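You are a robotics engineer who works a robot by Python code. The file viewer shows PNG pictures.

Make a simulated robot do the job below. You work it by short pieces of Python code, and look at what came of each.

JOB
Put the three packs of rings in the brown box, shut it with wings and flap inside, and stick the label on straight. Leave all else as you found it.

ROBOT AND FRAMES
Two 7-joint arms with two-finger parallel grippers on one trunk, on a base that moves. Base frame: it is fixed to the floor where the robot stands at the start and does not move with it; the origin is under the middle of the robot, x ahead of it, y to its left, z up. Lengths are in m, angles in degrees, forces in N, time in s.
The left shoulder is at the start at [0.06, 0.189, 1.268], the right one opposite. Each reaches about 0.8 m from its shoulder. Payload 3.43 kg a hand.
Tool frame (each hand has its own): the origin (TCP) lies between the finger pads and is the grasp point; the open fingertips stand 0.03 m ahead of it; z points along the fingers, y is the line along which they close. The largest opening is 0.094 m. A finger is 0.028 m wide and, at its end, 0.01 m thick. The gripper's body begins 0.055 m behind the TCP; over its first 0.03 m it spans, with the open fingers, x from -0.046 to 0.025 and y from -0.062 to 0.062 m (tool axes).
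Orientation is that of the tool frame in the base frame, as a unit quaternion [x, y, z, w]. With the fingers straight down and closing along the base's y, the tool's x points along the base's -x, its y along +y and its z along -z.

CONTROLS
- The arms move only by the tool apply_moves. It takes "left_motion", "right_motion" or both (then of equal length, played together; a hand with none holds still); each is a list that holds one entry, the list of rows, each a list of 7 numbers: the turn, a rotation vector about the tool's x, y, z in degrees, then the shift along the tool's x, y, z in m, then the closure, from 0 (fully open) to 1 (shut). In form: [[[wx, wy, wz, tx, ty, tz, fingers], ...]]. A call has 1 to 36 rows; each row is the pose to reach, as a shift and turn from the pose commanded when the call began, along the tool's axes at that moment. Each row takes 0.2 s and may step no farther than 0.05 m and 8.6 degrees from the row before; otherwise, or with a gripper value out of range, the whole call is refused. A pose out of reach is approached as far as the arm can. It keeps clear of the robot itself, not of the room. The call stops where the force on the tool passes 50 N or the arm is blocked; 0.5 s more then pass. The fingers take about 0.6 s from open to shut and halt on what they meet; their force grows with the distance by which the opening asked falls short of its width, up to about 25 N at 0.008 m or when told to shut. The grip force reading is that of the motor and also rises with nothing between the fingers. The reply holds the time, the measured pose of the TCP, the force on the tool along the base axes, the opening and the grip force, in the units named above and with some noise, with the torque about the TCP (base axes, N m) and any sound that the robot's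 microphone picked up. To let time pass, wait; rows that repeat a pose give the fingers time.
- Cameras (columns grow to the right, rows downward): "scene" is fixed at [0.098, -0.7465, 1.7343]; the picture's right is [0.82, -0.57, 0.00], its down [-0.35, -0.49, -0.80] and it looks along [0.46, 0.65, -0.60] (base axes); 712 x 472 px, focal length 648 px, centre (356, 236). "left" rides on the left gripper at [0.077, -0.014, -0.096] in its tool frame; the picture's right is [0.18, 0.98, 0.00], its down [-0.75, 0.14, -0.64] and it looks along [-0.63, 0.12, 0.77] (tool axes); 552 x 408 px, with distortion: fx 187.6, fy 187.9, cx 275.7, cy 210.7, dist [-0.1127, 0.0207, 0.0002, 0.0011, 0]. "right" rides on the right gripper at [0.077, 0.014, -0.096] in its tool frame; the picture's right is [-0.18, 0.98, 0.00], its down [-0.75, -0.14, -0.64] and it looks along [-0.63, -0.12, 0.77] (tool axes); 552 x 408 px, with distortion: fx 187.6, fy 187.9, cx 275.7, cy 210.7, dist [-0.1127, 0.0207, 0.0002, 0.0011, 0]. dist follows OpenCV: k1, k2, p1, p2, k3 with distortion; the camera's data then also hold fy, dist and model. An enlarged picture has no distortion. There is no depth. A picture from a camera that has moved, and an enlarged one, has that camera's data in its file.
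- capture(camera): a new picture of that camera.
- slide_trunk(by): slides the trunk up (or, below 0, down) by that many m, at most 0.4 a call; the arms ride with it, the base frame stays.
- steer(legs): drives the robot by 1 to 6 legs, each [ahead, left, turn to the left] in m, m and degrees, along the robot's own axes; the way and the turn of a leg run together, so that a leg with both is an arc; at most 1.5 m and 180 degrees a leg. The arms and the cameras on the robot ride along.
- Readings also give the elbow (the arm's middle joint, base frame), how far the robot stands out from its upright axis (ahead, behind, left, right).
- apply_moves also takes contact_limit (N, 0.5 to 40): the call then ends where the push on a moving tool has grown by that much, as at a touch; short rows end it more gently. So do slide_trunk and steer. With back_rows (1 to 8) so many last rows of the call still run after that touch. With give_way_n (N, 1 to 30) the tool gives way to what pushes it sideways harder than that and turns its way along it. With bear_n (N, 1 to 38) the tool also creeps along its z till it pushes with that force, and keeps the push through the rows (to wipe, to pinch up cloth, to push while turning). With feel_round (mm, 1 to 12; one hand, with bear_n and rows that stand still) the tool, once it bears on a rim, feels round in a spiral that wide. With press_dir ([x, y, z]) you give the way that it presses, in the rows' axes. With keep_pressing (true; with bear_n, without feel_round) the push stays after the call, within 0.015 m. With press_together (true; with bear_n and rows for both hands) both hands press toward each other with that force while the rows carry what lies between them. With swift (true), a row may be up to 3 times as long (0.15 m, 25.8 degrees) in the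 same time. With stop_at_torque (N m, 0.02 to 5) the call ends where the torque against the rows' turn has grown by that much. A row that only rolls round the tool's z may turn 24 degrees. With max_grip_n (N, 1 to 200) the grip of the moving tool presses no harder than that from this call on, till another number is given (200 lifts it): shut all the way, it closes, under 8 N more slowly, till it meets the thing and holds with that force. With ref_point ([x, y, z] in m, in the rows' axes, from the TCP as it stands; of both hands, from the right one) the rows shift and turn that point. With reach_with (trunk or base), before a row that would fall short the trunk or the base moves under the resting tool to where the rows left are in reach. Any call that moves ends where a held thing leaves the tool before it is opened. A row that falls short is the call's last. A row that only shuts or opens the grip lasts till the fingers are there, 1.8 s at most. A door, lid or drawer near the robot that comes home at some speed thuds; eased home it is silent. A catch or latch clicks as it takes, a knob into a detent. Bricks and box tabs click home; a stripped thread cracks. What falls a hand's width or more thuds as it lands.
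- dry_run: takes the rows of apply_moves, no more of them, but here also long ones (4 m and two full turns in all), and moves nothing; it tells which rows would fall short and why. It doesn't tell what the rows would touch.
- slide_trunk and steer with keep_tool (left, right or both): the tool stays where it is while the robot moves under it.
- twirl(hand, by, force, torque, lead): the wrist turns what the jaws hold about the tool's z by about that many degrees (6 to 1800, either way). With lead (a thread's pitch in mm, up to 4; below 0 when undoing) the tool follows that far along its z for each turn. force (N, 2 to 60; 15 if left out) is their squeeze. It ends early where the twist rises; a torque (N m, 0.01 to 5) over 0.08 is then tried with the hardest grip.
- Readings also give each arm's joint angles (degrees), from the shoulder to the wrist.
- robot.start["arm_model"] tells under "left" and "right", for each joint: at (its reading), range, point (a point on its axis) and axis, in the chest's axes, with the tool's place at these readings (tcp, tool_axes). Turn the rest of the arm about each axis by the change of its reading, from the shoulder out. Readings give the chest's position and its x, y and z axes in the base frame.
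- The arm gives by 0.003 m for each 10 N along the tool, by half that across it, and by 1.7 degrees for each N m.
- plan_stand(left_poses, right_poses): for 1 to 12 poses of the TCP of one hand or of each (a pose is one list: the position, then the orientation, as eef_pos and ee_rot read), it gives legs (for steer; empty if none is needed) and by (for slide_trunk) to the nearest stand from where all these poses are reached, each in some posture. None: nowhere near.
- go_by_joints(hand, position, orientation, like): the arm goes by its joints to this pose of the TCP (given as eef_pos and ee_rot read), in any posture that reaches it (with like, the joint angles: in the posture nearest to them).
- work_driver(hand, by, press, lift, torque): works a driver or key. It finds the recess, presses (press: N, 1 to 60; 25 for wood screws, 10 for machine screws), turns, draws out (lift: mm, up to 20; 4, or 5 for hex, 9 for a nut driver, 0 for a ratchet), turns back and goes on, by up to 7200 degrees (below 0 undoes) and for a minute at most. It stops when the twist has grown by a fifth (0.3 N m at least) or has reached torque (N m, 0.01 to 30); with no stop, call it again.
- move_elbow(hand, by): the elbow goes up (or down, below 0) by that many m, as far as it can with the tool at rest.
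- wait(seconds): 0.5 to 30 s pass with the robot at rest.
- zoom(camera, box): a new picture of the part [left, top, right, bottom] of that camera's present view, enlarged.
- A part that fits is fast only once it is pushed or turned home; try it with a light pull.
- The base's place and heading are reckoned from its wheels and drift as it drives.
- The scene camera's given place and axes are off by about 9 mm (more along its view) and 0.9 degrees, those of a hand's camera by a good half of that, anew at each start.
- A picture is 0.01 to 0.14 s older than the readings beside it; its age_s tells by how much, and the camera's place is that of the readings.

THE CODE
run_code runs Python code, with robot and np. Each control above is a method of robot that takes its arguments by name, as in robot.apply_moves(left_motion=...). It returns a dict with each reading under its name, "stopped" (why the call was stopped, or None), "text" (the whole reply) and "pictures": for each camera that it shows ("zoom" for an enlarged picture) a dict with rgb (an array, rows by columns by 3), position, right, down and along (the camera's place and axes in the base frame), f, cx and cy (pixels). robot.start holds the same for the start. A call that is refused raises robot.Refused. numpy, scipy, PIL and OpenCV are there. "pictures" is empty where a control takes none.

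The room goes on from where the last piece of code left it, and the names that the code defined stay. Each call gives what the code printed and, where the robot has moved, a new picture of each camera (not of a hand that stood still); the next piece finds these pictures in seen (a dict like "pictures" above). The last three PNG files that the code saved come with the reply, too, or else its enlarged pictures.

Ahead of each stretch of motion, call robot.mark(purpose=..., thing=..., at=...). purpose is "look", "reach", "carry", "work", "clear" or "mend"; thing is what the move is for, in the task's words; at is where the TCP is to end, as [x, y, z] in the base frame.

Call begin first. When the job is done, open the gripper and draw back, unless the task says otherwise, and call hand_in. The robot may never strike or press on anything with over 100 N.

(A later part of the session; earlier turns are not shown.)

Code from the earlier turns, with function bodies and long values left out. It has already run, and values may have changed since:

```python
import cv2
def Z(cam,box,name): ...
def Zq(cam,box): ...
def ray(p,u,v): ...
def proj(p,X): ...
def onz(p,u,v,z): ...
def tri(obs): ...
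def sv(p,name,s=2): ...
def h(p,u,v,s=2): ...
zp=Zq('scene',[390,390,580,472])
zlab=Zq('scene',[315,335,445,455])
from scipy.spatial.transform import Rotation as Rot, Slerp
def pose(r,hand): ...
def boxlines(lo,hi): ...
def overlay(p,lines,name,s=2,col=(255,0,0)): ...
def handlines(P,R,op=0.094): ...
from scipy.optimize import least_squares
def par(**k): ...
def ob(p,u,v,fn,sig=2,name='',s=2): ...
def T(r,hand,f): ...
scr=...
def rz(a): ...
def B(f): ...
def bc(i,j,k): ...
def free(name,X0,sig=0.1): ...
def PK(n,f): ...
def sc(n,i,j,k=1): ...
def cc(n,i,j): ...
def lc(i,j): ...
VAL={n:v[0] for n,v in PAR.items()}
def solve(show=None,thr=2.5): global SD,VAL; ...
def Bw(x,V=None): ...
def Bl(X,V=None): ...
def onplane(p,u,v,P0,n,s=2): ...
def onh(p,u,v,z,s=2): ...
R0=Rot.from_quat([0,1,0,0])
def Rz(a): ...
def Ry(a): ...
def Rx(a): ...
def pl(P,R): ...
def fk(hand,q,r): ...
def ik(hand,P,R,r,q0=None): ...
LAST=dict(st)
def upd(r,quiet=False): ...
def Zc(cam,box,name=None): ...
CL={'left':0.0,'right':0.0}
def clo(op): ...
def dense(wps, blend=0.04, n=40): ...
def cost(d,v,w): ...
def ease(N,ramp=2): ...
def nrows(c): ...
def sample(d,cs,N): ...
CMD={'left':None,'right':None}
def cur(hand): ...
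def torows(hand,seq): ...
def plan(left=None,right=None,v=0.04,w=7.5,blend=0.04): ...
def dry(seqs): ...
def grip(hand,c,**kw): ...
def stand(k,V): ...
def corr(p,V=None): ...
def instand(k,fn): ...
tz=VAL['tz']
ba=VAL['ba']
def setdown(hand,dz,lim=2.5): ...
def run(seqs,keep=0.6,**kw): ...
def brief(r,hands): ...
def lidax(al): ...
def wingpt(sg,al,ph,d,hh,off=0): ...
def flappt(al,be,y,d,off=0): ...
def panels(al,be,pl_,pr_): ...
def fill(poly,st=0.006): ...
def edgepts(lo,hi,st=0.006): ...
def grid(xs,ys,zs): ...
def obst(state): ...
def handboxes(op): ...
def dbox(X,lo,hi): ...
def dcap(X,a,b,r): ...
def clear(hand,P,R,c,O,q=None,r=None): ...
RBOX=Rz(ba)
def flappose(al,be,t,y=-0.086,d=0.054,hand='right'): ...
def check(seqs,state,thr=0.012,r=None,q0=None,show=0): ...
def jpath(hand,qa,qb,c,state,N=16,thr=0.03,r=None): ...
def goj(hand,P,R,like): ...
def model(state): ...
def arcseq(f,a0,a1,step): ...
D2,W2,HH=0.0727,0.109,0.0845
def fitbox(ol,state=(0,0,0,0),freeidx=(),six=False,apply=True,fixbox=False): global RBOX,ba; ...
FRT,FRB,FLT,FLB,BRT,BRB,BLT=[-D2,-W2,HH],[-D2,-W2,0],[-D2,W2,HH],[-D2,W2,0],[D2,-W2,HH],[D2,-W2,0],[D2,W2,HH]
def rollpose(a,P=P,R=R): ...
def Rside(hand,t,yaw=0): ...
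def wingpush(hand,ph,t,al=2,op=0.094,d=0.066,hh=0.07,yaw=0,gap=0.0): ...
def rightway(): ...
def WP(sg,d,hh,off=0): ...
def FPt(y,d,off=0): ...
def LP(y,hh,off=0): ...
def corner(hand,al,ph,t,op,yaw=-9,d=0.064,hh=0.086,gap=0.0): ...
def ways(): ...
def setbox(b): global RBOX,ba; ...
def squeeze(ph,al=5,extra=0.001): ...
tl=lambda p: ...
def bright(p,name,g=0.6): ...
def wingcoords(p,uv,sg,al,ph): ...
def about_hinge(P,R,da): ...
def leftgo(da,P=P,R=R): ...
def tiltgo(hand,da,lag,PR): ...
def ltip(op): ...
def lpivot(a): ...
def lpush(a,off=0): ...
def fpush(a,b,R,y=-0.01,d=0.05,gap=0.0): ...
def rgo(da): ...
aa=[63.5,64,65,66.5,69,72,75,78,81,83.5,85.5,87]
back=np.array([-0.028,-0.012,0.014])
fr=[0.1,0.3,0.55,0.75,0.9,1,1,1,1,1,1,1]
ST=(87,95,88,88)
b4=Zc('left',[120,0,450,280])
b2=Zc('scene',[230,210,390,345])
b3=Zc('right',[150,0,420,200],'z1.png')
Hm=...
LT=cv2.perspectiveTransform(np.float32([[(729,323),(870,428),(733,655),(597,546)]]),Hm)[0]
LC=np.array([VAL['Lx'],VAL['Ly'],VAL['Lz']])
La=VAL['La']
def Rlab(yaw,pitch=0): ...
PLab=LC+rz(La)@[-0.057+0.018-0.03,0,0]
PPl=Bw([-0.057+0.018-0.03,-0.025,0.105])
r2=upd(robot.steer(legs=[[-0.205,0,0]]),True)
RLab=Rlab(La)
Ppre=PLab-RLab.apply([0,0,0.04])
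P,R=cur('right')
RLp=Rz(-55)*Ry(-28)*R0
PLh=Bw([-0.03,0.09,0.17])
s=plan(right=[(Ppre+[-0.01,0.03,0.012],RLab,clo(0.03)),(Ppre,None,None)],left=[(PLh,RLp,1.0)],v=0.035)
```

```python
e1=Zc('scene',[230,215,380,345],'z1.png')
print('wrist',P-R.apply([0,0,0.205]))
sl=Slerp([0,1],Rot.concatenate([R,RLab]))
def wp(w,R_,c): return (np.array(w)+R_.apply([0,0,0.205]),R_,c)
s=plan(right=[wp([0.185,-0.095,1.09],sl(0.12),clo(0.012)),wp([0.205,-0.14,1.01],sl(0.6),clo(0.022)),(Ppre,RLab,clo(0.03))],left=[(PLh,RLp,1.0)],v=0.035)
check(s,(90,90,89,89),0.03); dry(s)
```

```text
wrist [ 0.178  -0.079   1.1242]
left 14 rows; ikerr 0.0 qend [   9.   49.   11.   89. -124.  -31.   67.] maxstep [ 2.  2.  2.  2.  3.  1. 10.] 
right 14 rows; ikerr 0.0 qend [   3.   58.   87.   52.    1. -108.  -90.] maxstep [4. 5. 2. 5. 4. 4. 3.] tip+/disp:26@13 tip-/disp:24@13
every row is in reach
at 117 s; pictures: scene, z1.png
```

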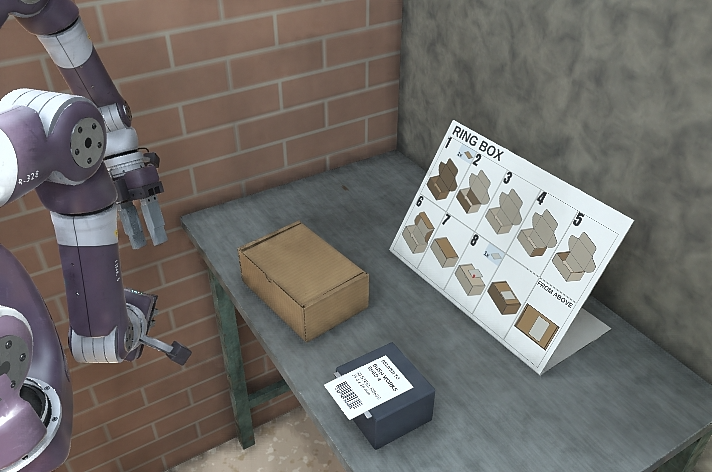

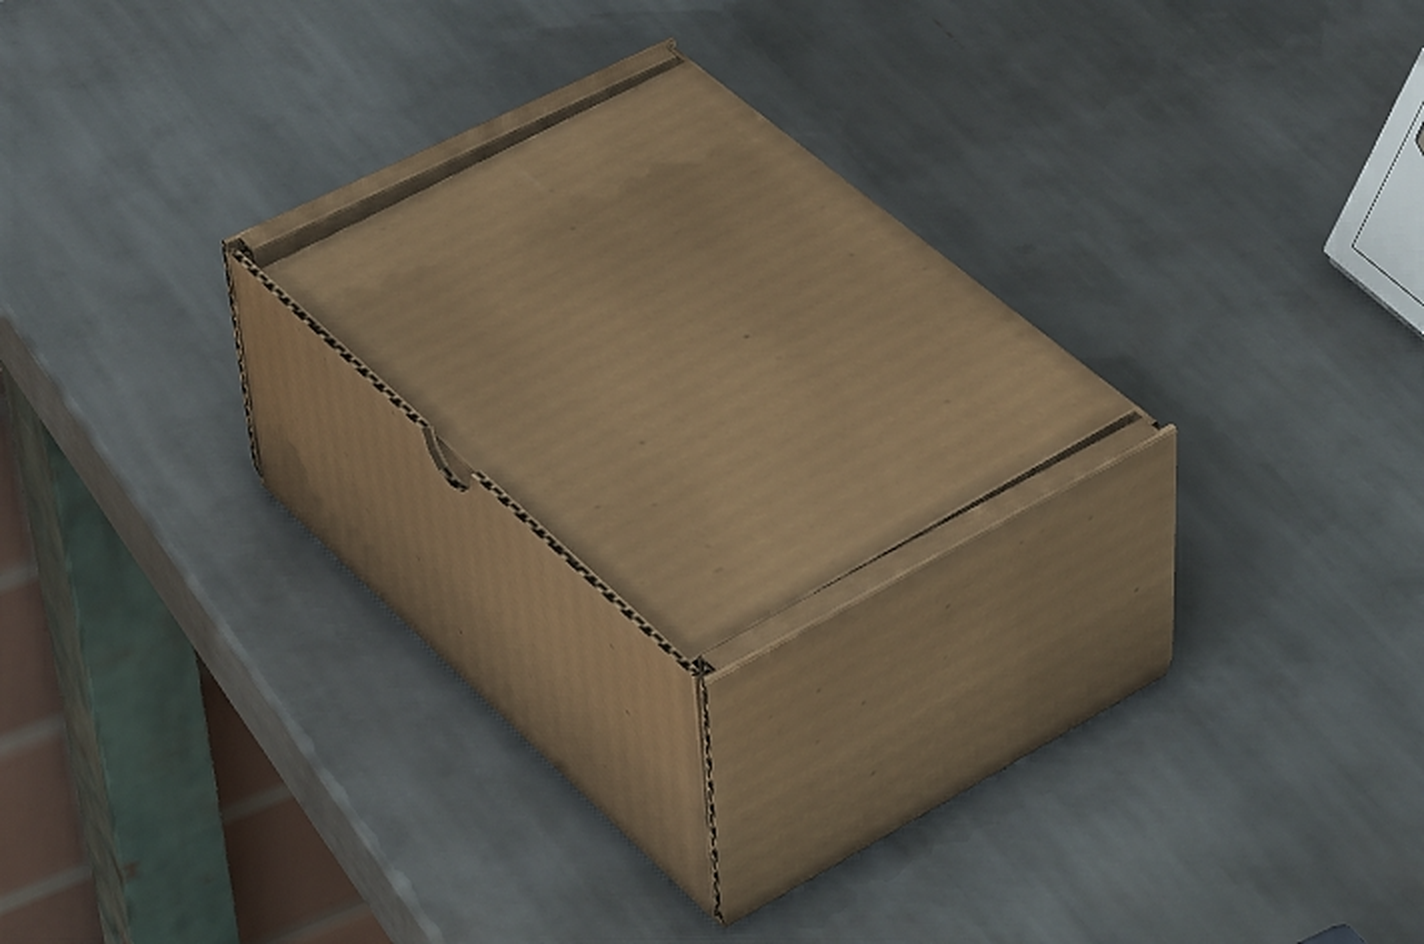

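```python
robot.mark(purpose='reach',thing='label',at=PLab.tolist())
r=run(s)
e2=Zc('scene',[250,335,445,472]); overlay(corr(e2),handlines(*pose(r,'right'),op=r['right_opening'])+[np.array([lc(i,j)(VAL) for i,j in ((-1,-1),(-1,1),(1,1),(1,-1),(-1,-1))])],'z1.png')
e3=Zc('right',[170,20,370,220]); overlay(corr(e3),[np.array([lc(i,j)(VAL) for i,j in ((-1,-1),(-1,1),(1,1),(1,-1),(-1,-1))])],'z2.png')
x=fitbox([(e1,706,679,FRT),(e1,722,930,FRB),(e1,220,241,FLT),(e1,254,476,FLB),(e1,1177,426,BRT),(e1,1170,672,BRB),(e1,673,38,BLT)])
e4=Zc('left',[100,30,450,280]); overlay(corr(e4),model((91.5,90,89,89))[4:],'z3.png')
```

```text
left rows 14 err [-0.0013 -0.0005  0.0024] 0.36
right rows 14 err [ 0.0001  0.0001 -0.001 ] 0.14
t 120.5 stopped: None
  left pos [0.533, 0.1852, 1.0328] F [0.3, -0.2, 0.6] T [-0.01, -0.03, 0.01] op 0.0 gf 19.7 q [9.7, 47.9, 10.6, 90.1, -123.8, -31.0, 66.0]
  right pos [0.3944, -0.2049, 0.9331] F [-0.5, -0.5, 0.8] T [0.04, 0.03, -0.01] op 0.0298 gf 0.1 q [2.2, 58.4, 86.1, 53.9, 1.3, -108.6, -89.5]
box [0.5699 0.0959 4.4975 0.     0.     0.    ] state [0. 0. 0. 0.] res [[-0.0, 0.0], [-0.0, -0.0], [2.0, -2.0], [1.0, 5.0], [-2.0, 0.0], [1.0, 0.0], [-2.0, -2.0]]
at 121 s; pictures: scene, right, left, z1.png, z2.png, z3.png
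```

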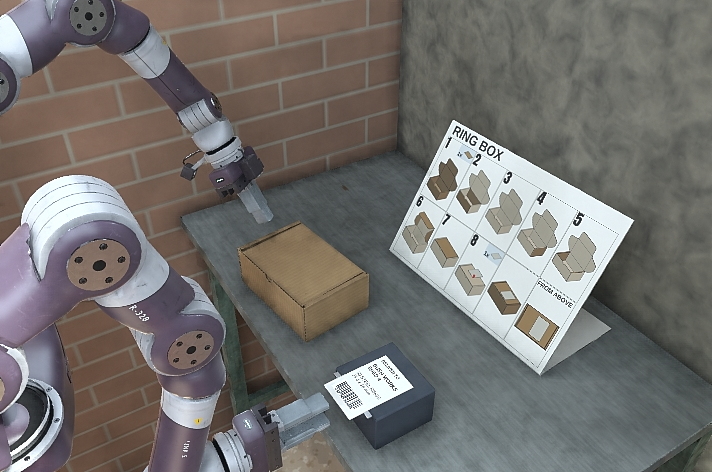

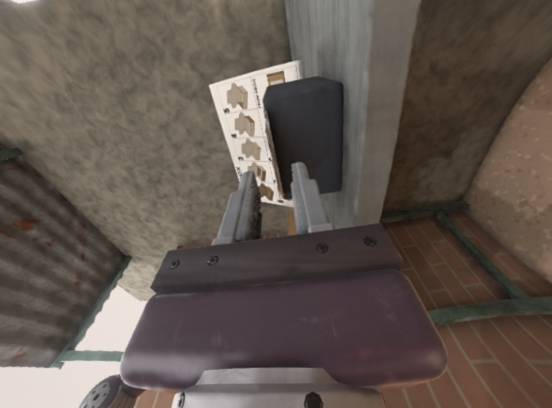

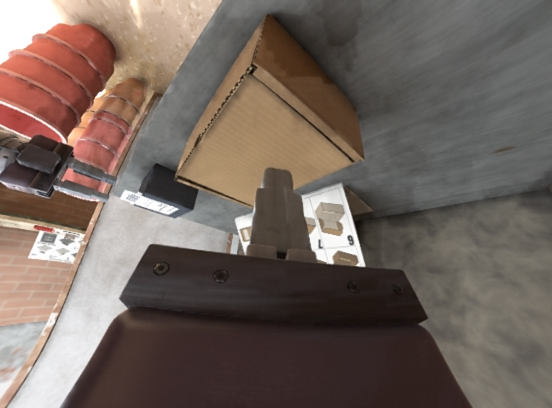

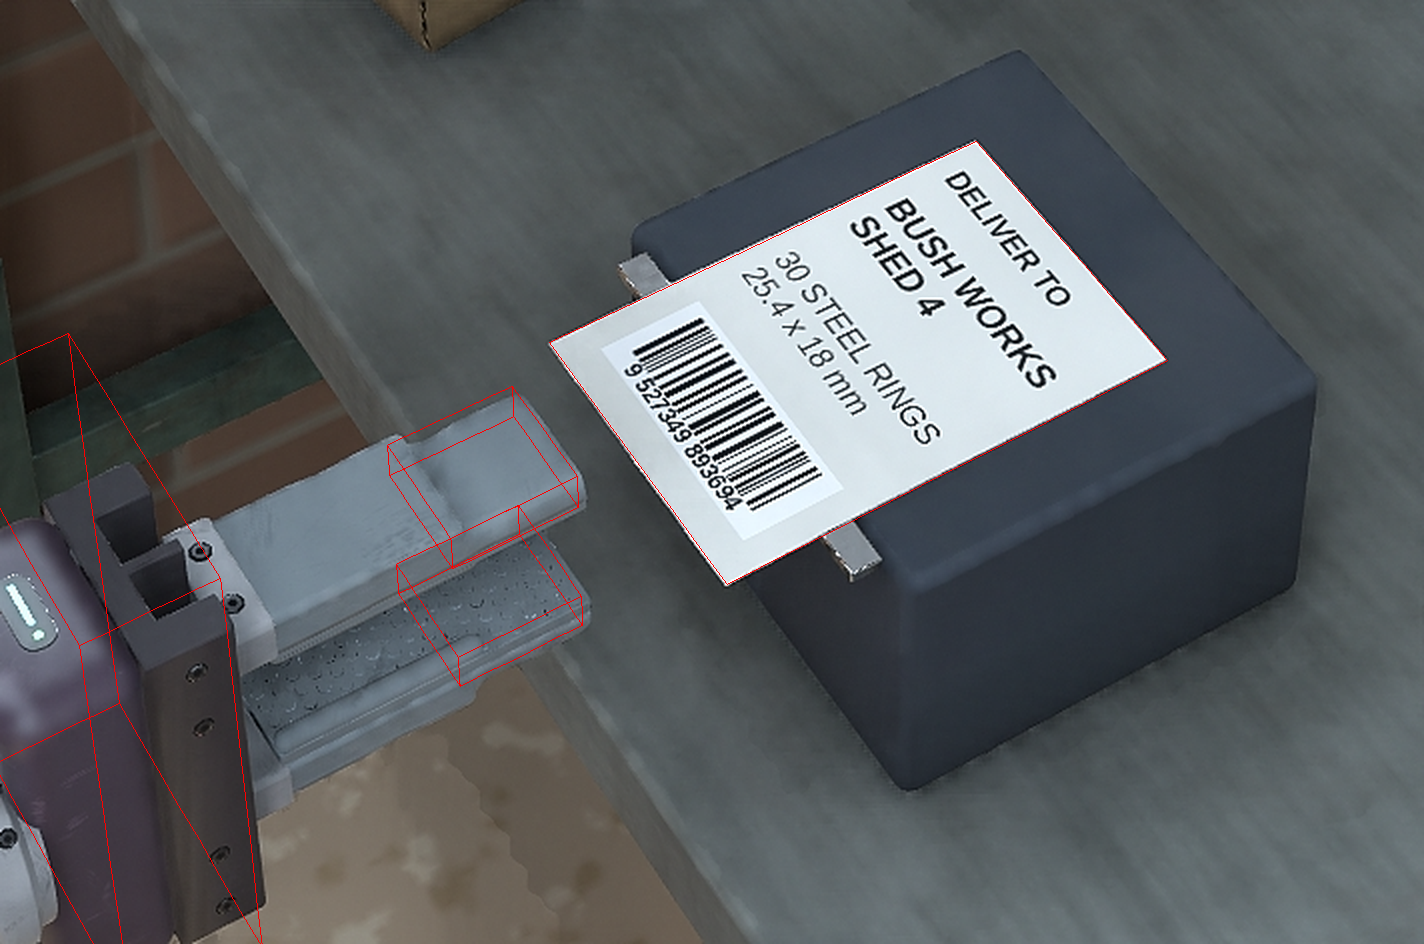

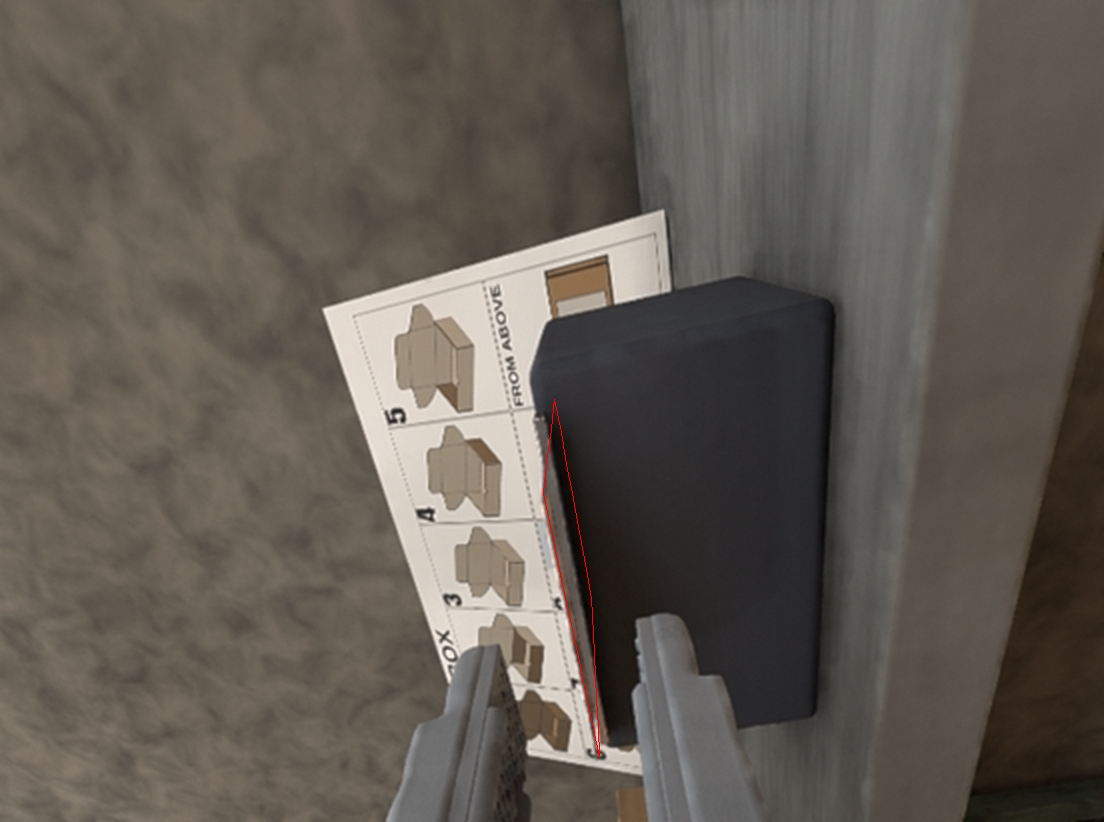

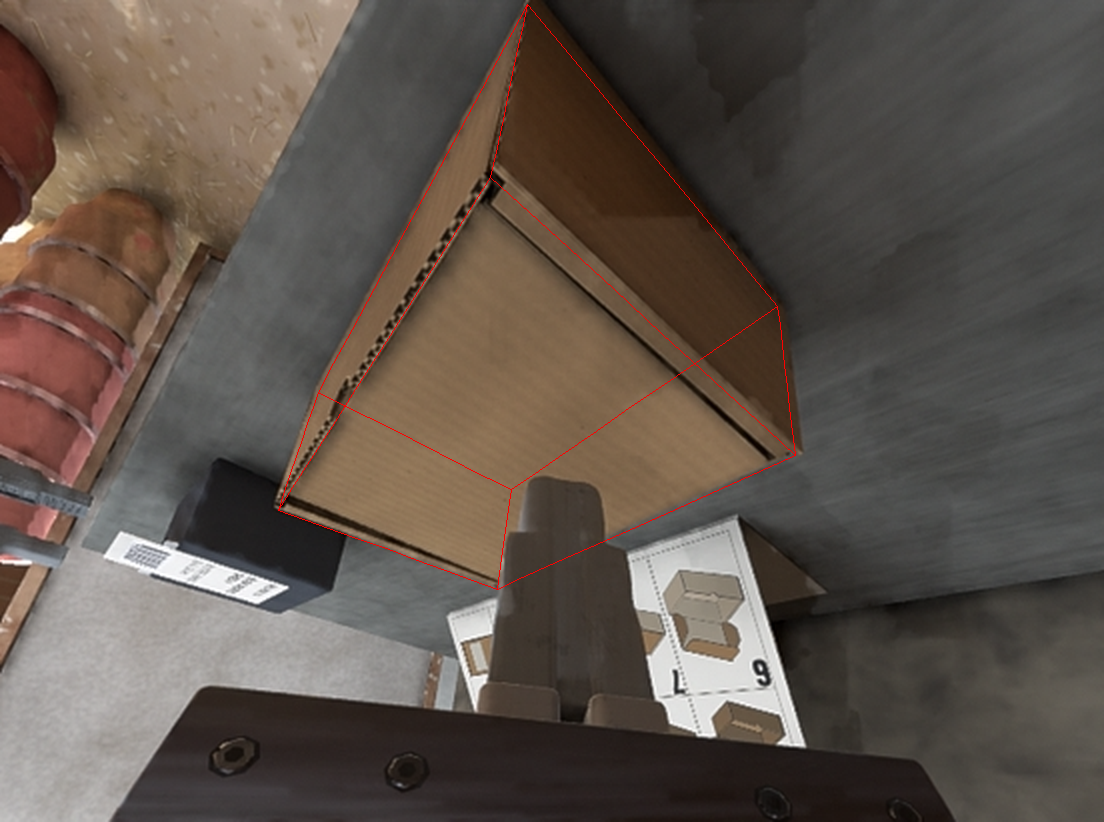

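```python
PRr,RRr=pose(LAST,'right')
ce2,ce3,ce4=corr(e2),corr(e3),corr(e4)
barR=onh(e2,851,573,VAL['Lz']); print('bar end',(barR-LC)@rz(La))
shc=onh(zp,1128,222,tz)
def resd(z):
    M=rz(z[2]); t=np.array([z[0],z[1],0]); c0=np.array([0.45,-0.05,0])
    fw=lambda X:(X-c0)@M.T+c0+t; bw=lambda X:(X-c0-t)@M+c0
    r=[]
    for uv,f in zip([(197,672),(204,728),(221,853),(226,905)],scr): r.append(((proj(ce2,fw(PRr+RRr.apply(f(VAL))))[0]+0.5)*2-0.5-uv)/2)
    for uv,X in [((496,163),FLT),((802,452),BLT),((274,505),FRT)]: r.append((proj(ce4,bw(Bw(X)))[0]+0.5)*2-0.5-uv)
    r.append((proj(ce3,bw(shc))[0]+0.5)*2-0.5-(665,210))
    r.append((proj(ce3,bw(barR+[0,0,z[3]]))[0]+0.5)*2-0.5-(535,419))
    return np.ravel(r)
o=least_squares(resd,[0,0,0,0],x_scale=[.001,.001,.2,.001]); print(o.x,o.fun.reshape(-1,2).round(1).tolist())
e5=Zc('right',[245,95,295,145]); bright(e5,'z1.png')
```

```text
bar end [-0.0333 -0.0493  0.    ]
[ 0.0014 -0.0018  0.0495  0.0004] [[0.2, -0.7], [-0.0, -1.2], [-0.9, 0.2], [-0.4, -0.5], [-4.6, 4.2], [-3.5, 0.7], [3.2, 2.9], [8.3, 2.3], [1.6, 7.2]]
at 121 s; pictures: z1.png
```

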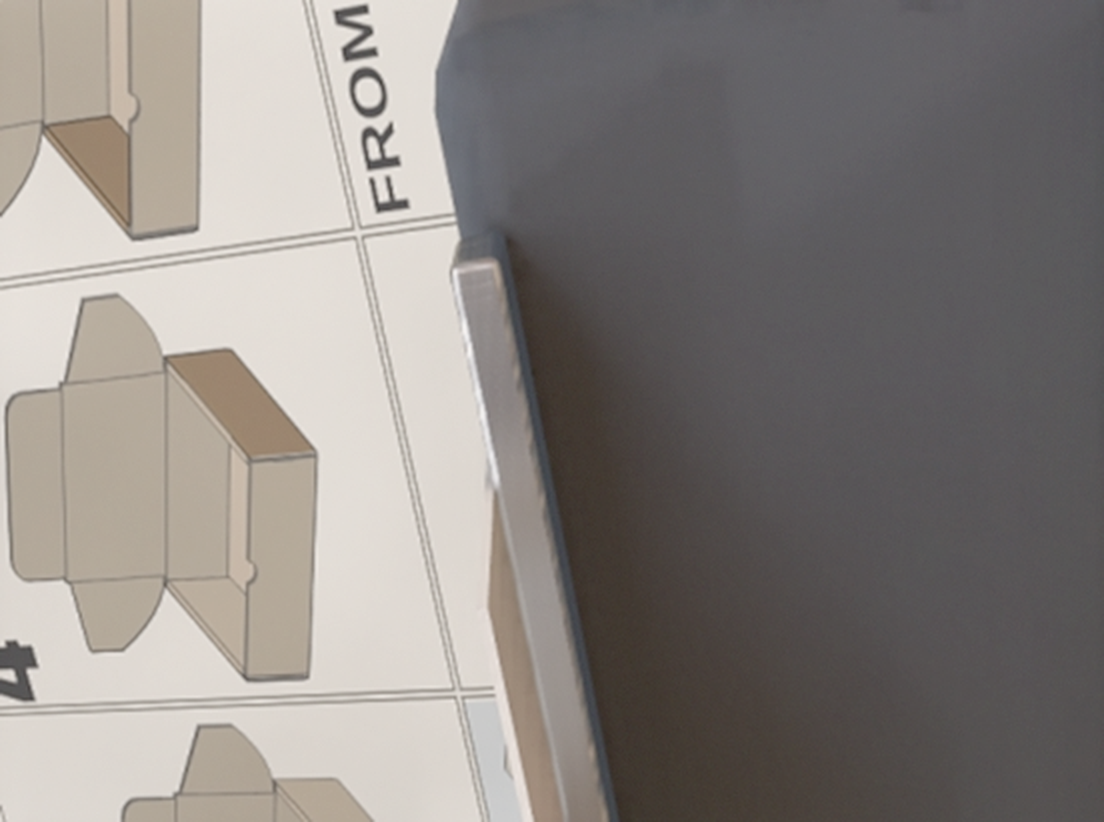

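```python
DR=np.array([0.0014,-0.0016,0])
VAL['s2x'],VAL['s2y'],VAL['s2a']=-DR[0],-DR[1],0
for k,i in (('bx',0),('by',1),('Lx',0),('Ly',1)): VAL[k]-=DR[i]
def Zc(cam,box,name=None):
    p=Zq(cam,box); p['cam']=cam
    if cam=='scene': p['stand']=2
    if name: sv(p,name)
    return p
LC=np.array([VAL['Lx'],VAL['Ly'],VAL['Lz']])
PLab=LC+rz(La)@[-0.057+0.017-0.03,0,0.0008]
robot.mark(purpose='reach',thing='label',at=PLab.tolist())
r=run(plan(right=[(PLab,RLab,clo(0.016))],v=0.018))
r=grip('right',1.0)
e2=Zc('scene',[270,335,445,462],'z1.png')
e3=Zc('right',[200,60,340,210],'z2.png')
```

```text
right rows 5 err [-0.0005  0.     -0.0018] 0.14
t 122.0 stopped: None
  right pos [0.4314, -0.2056, 0.9331] F [-0.6, -1.0, -0.1] T [-0.02, 0.01, 0.0] op 0.0176 gf 0.1 q [1.9, 58.5, 81.9, 52.4, 1.6, -102.9, -89.5]
t 122.5 stopped: None
  right pos [0.4313, -0.2049, 0.9363] F [-0.07, -0.42, 3.85] T [-0.1, -0.36, 0.24] op 0.0003 gf 25.1 q [2.0, 58.9, 81.8, 52.0, 1.5, -103.3, -89.6]
at 123 s; pictures: scene, right, z1.png, z2.png
```

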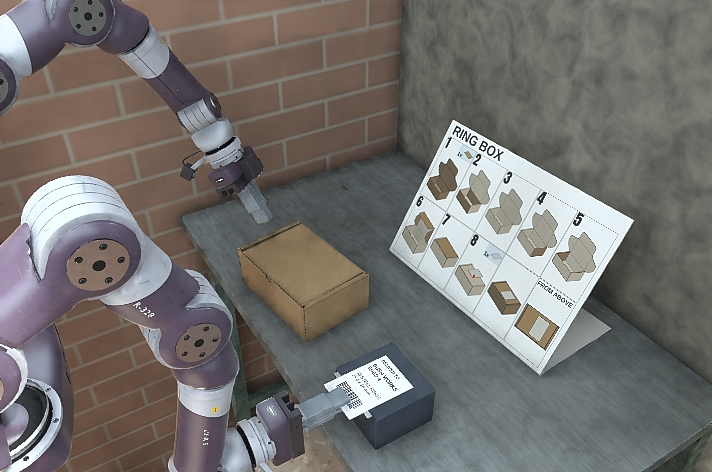

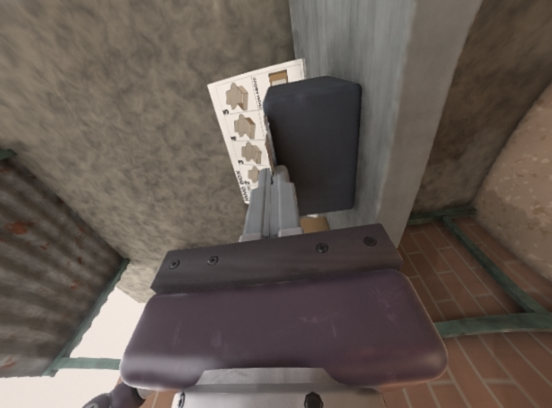

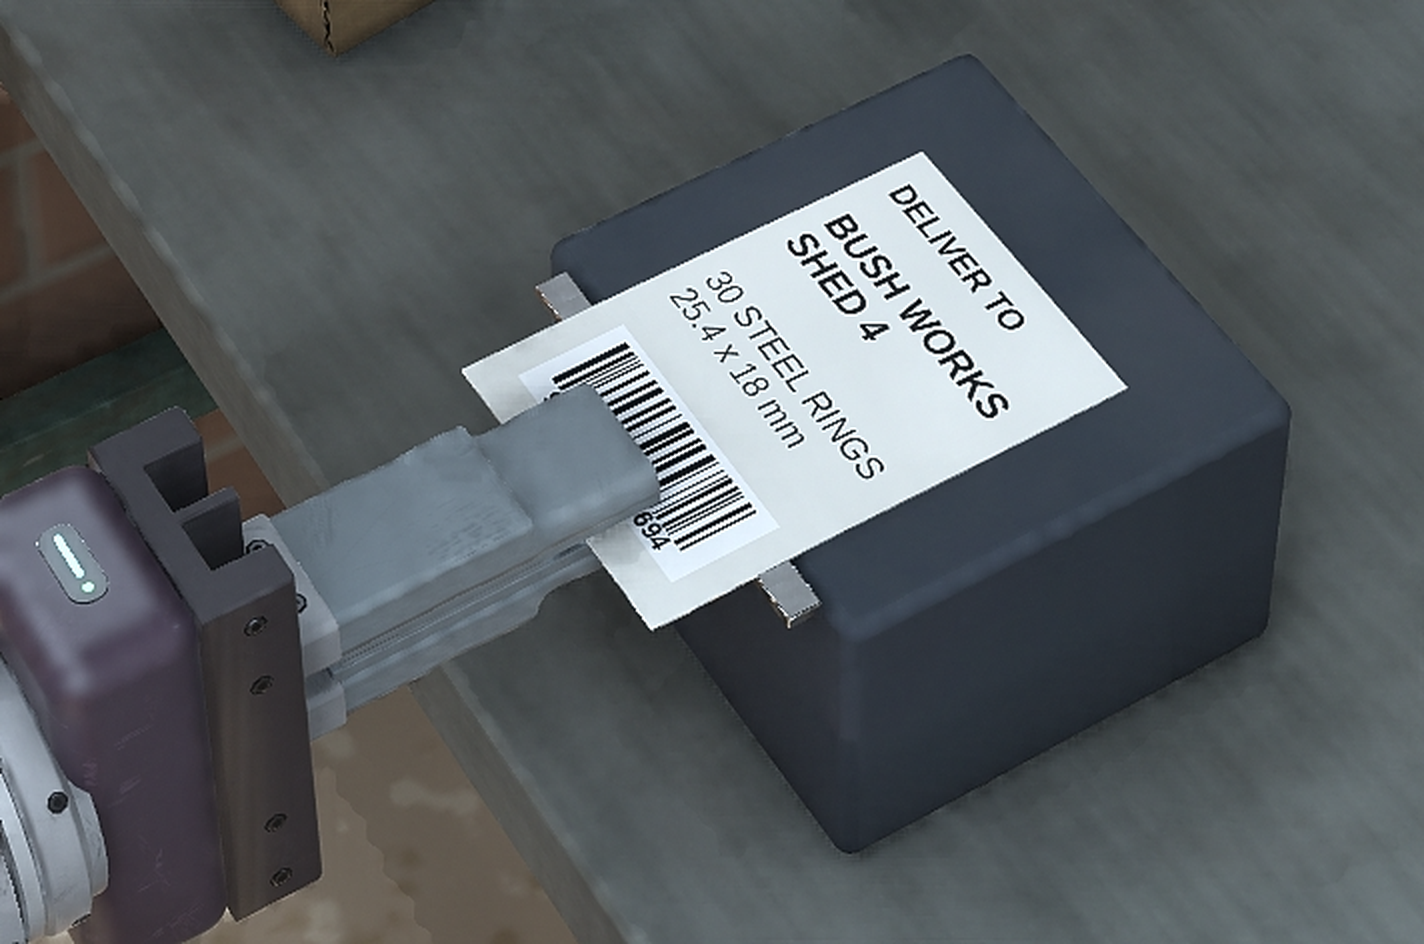

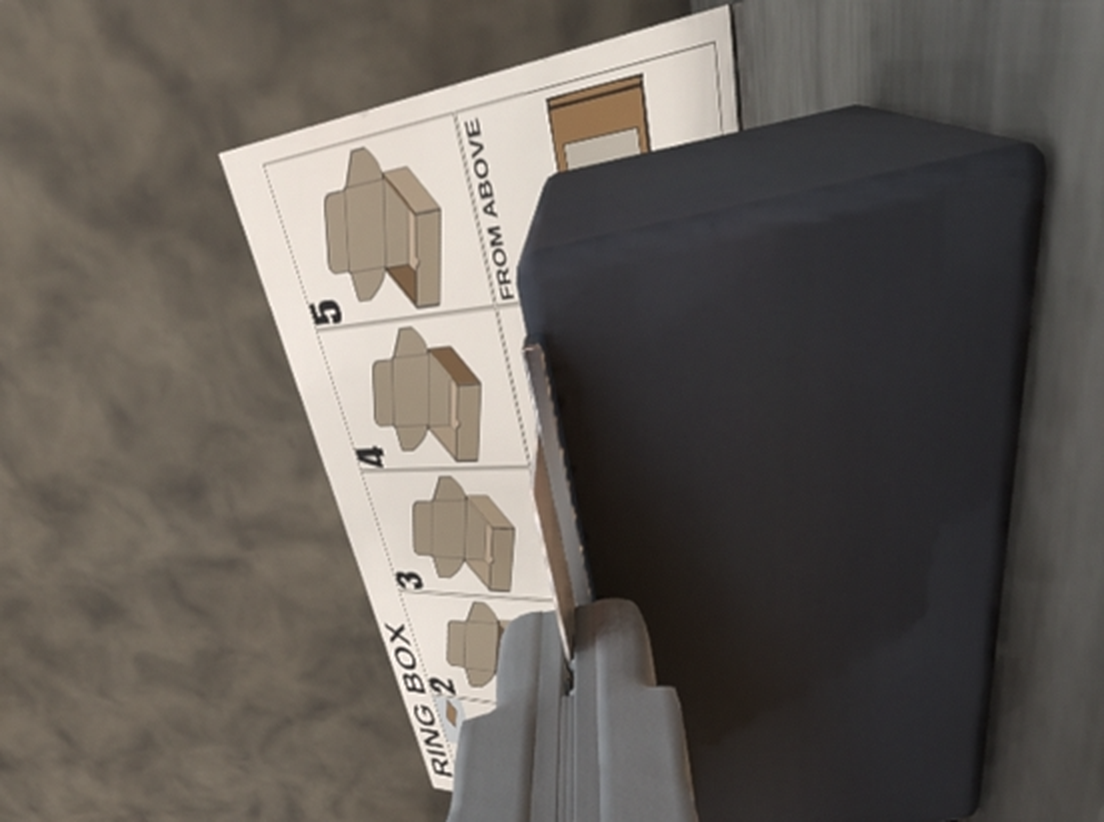

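```python
P,R=cur('right')
robot.mark(purpose='carry',thing='label',at=Bw([-0.07,-0.0204,0.105]).tolist())
r=run(plan(right=[(P+[-0.01,0,0.018],R,None),(P+[-0.008,0.008,0.05],R,None)],v=0.014,blend=0.01))
e2=Zc('scene',[255,310,445,460],'z1.png')
e3=Zc('right',[200,60,340,210],'z2.png')
```

```text
right rows 6 err [-0.0002  0.0005  0.0005] 0.1
t 124.1 stopped: None
  right pos [0.4235, -0.1971, 0.9847] F [-0.4, -0.9, 0.1] T [-0.01, -0.01, 0.01] op 0.0003 gf 25.0 q [-0.7, 42.8, 86.7, 64.7, 4.3, -104.2, -88.9]
at 124 s; pictures: scene, right, z1.png, z2.png
```

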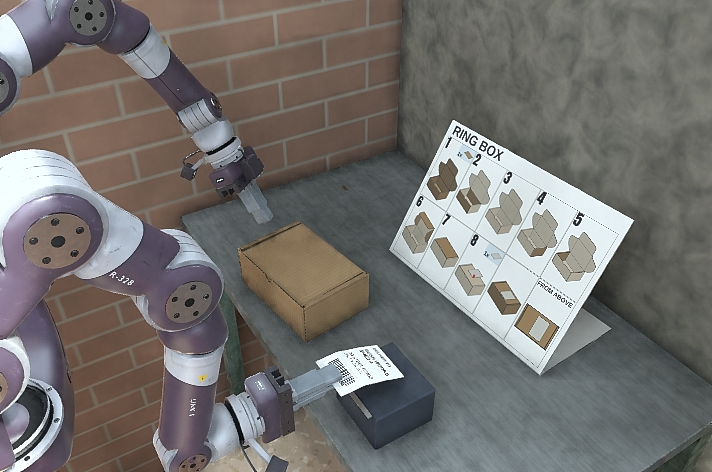

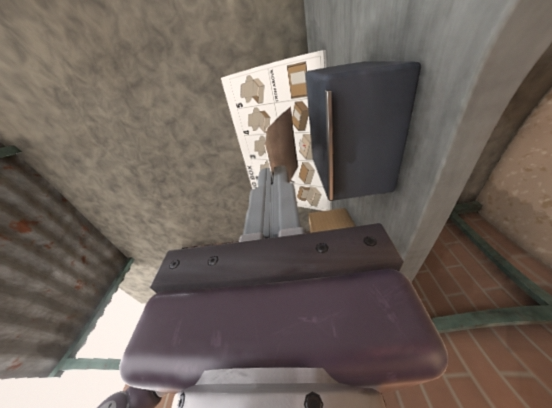

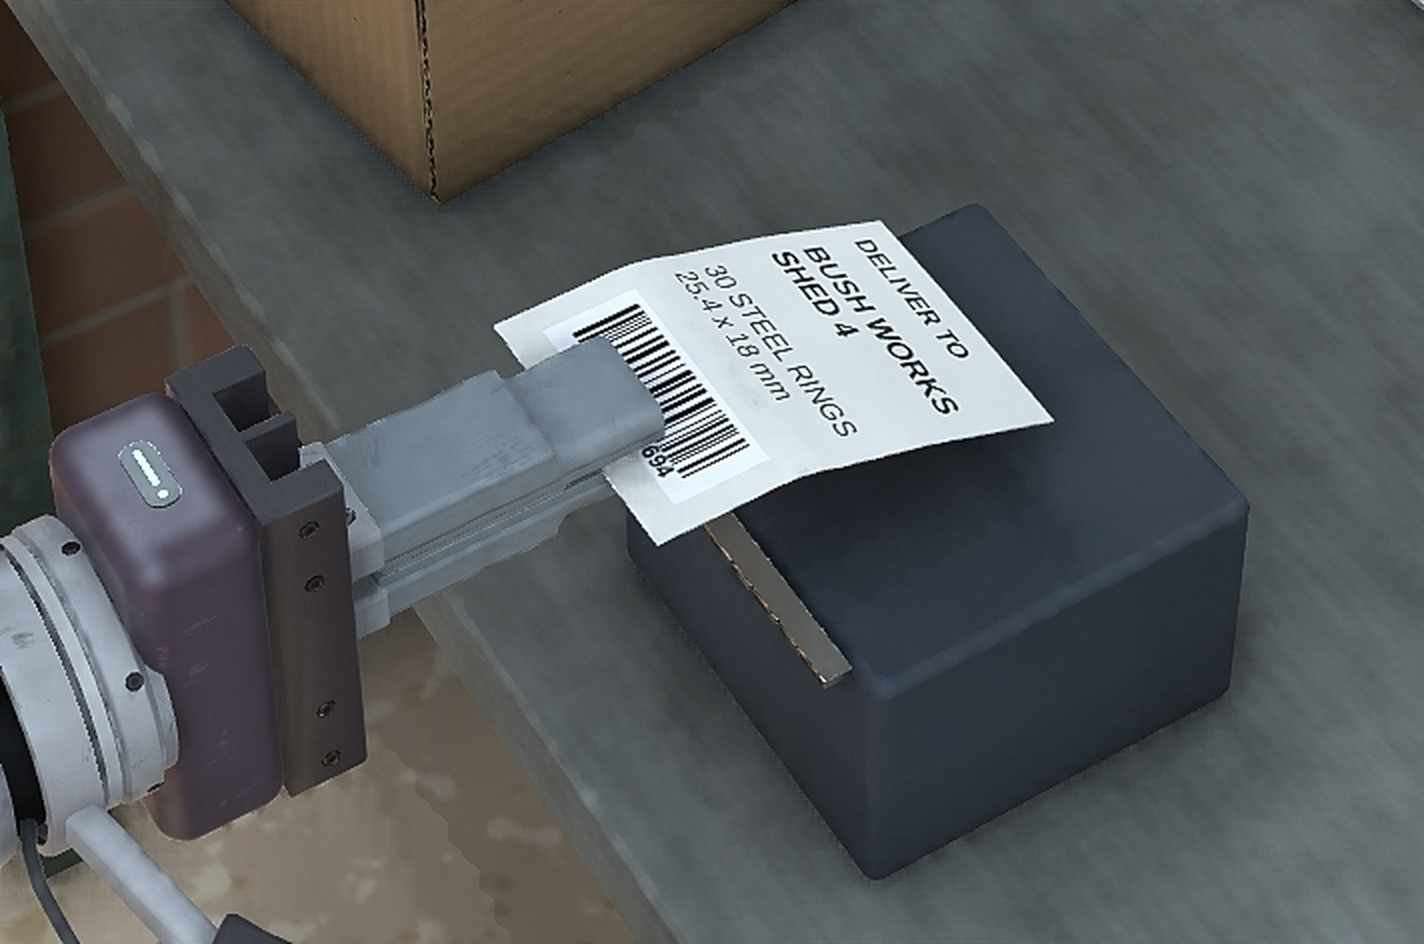

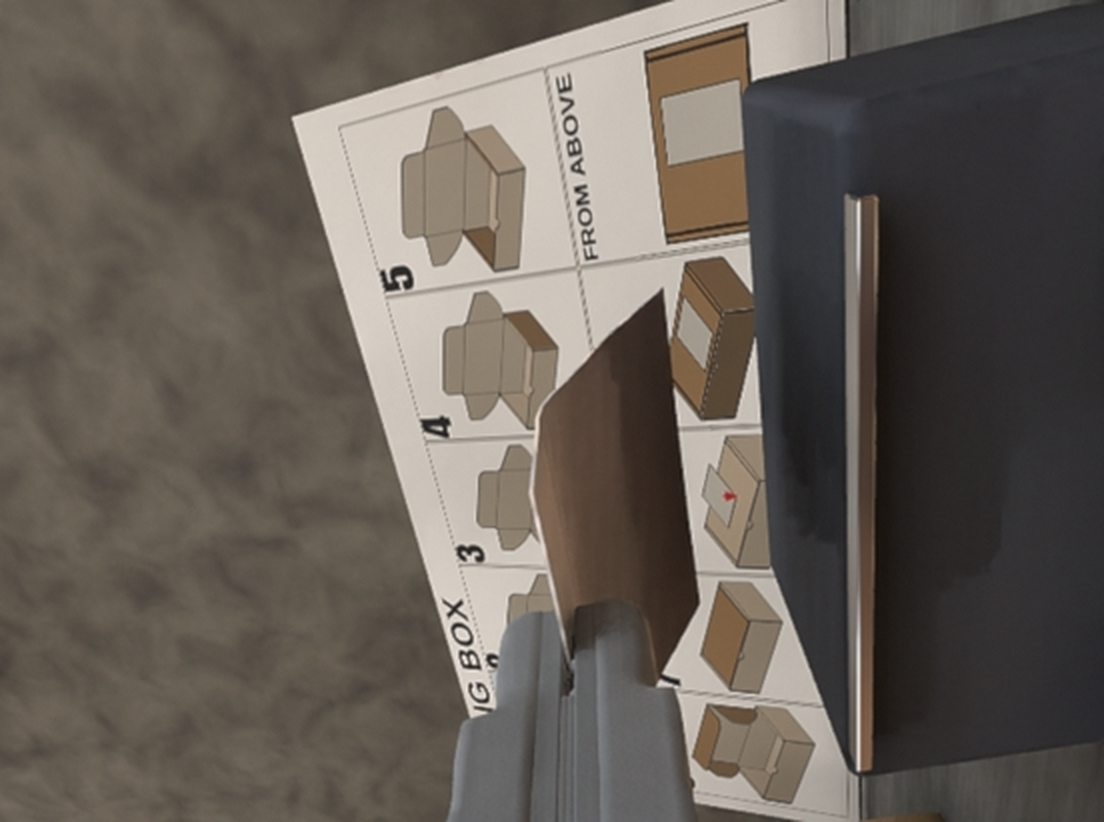

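```python
Pm,Rm=pose(LAST,'right'); ce2,ce3=corr(e2),corr(e3)
def tl_(X): return (X-Pm)@(Rm*Rlab(0).inv()).as_matrix()
for nme,a,b in (('BR',(1054,421),(662,287)),('BL',(880,220),(699,603)),('FR',(659,545),(530,490))):
    X,e=tri([h(ce2,*a),h(ce3,*b)]); print(nme,tl_(X),np.round(e,4))
def labpts(z):
    x0,y0,z0,yaw,a1,a2=z; pts=[np.zeros(3),np.array([0.038,0,0])]
    for a in (a1,a2): pts.append(pts[-1]+0.038*np.array([np.cos(np.radians(a)),0,-np.sin(np.radians(a))]))
    return {(i,j):rz(yaw)@(p+[0,j*0.038,0])+[x0,y0,z0] for i,p in enumerate(pts) for j in (-1,1)}
Mh=(Rm*Rlab(0).inv()).as_matrix()
oo=[(ce2,(494,325),(0,1)),(ce2,(659,545),(0,-1)),(ce2,(880,220),(3,1)),(ce2,(1054,421),(3,-1)),(ce3,(662,287),(3,-1)),(ce3,(699,603),(3,1)),(ce3,(530,490),(0,-1))]
o=least_squares(lambda z:np.ravel([(proj(c,Pm+Mh@labpts(z)[k])[0]+0.5)*2-0.5-uv for c,uv,k in oo]),[0.013,0,0,0,20,25],x_scale=[.001]*3+[1]*3)
print(o.x,o.fun.round(1)); LZ=o.x
```

```text
BR [ 0.1212 -0.04   -0.0236] [0.0001 0.0001]
BL [ 0.1213  0.0352 -0.0231] [0.0003 0.0003]
FR [ 0.0124 -0.04    0.0009] [0.0001 0.0001]
[ 0.0124 -0.002   0.0009 -0.1298  9.5632 28.2468] [ 0.9  0.5 -0.   0.2  0.2  0.1  0.6 -0.5 -0.7 -1.8  1.2  2.6 -0.1  0.7]
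at 124 s; pictures: none, as the robot has not moved
```

```python
RPl=Rlab(ba+0.13); tcpb=np.array([0.057-0.1212,-0.0204+0.002,0.119])
RLp=RBOX*Rz(-60)*Ry(-27)*R0
def lpress(x,y,z): return Bw([x,y,z+0.005])-RLp.apply([0.010,0,0.025]),RLp,1.0
s=plan(right=[(Bw(tcpb+[-0.005,-0.09,0.014]),RPl,None),(Bw(tcpb),RPl,None)],left=[lpress(0.025,0.03,0.14)],v=0.03)
check(s,(91,90,89,89),0.02); check({'left':[lpress(0.04,-0.02,0.12),lpress(0.04,-0.02,0.085),lpress(0.04,-0.045,0.085)]},(91,90,89,89),0.02,show=1)
dry({'right':s['right']+[s['right'][-1]]*2,'left':s['left']+[lpress(0.04,-0.02,0.12),lpress(0.04,-0.02,0.085)]})
r=run(s)
def labtarget(): return [Bw([[x_,y_,0.0828+x_*0.025] for x_,y_ in ((0.057,0.0176),(0.057,-0.0584),(-0.057,-0.0584),(-0.057,0.0176),(0.057,0.0176))])]
e2=Zc('scene',[230,215,380,345]); overlay(corr(e2),labtarget()+model((91,90,89,89))[4:],'z1.png')
e4=Zc('left',[120,30,400,260]); overlay(corr(e4),labtarget()+model((91,90,89,89))[4:],'z2.png')
e3=Zc('right',[200,20,400,230]); overlay(corr(e3),labtarget()+model((91,90,89,89))[4:],'z3.png')
```

```text
left 12 rows; ikerr 0.0 qend [   2.   59.    3.   77. -137.  -34.   87.] maxstep [1. 1. 1. 1. 1. 0. 2.] 
right 12 rows; ikerr 0.0 qend [-43.  61.  60.  44.  40. -79. -99.] maxstep [6. 3. 3. 3. 4. 3. 2.] fin+/box:20@11
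     0 [  -3.   65.    2.   70. -139.  -33.   95.] 0.0
     1 [  -3.   70.    2.   66. -137.  -32.   92.] 0.0
     2 [  -6.   71.    2.   65. -138.  -31.   96.] 0.0
left 3 rows; ikerr 0.0 qend [  -6.   71.    2.   65. -138.  -31.   96.] maxstep [3. 5. 1. 3. 2. 2. 4.] tip+/lid:1@2 tip-/lid:-0@1 fin+/lid:19@2 fin-/lid:19@1 tip+/box:15@2
every row is in reach
left rows 12 err [-0.001   0.001  -0.0001] 0.43
right rows 12 err [ 0.0001 -0.0003  0.0007] 0.47
t 127.2 stopped: None
  left pos [0.5887, 0.1324, 1.0321] F [-0.1, 0.0, -0.3] T [-0.01, -0.02, -0.02] op 0.0 gf 19.0 q [1.9, 58.1, 3.1, 77.9, -136.4, -33.6, 87.4]
  right pos [0.506, 0.0738, 0.9801] F [0.2, 0.1, 0.4] T [0.01, -0.01, -0.02] op 0.0003 gf 25.2 q [-43.4, 60.6, 60.3, 45.2, 39.5, -79.4, -98.5]
at 127 s; pictures: scene, right, left, z1.png, z2.png, z3.png
```

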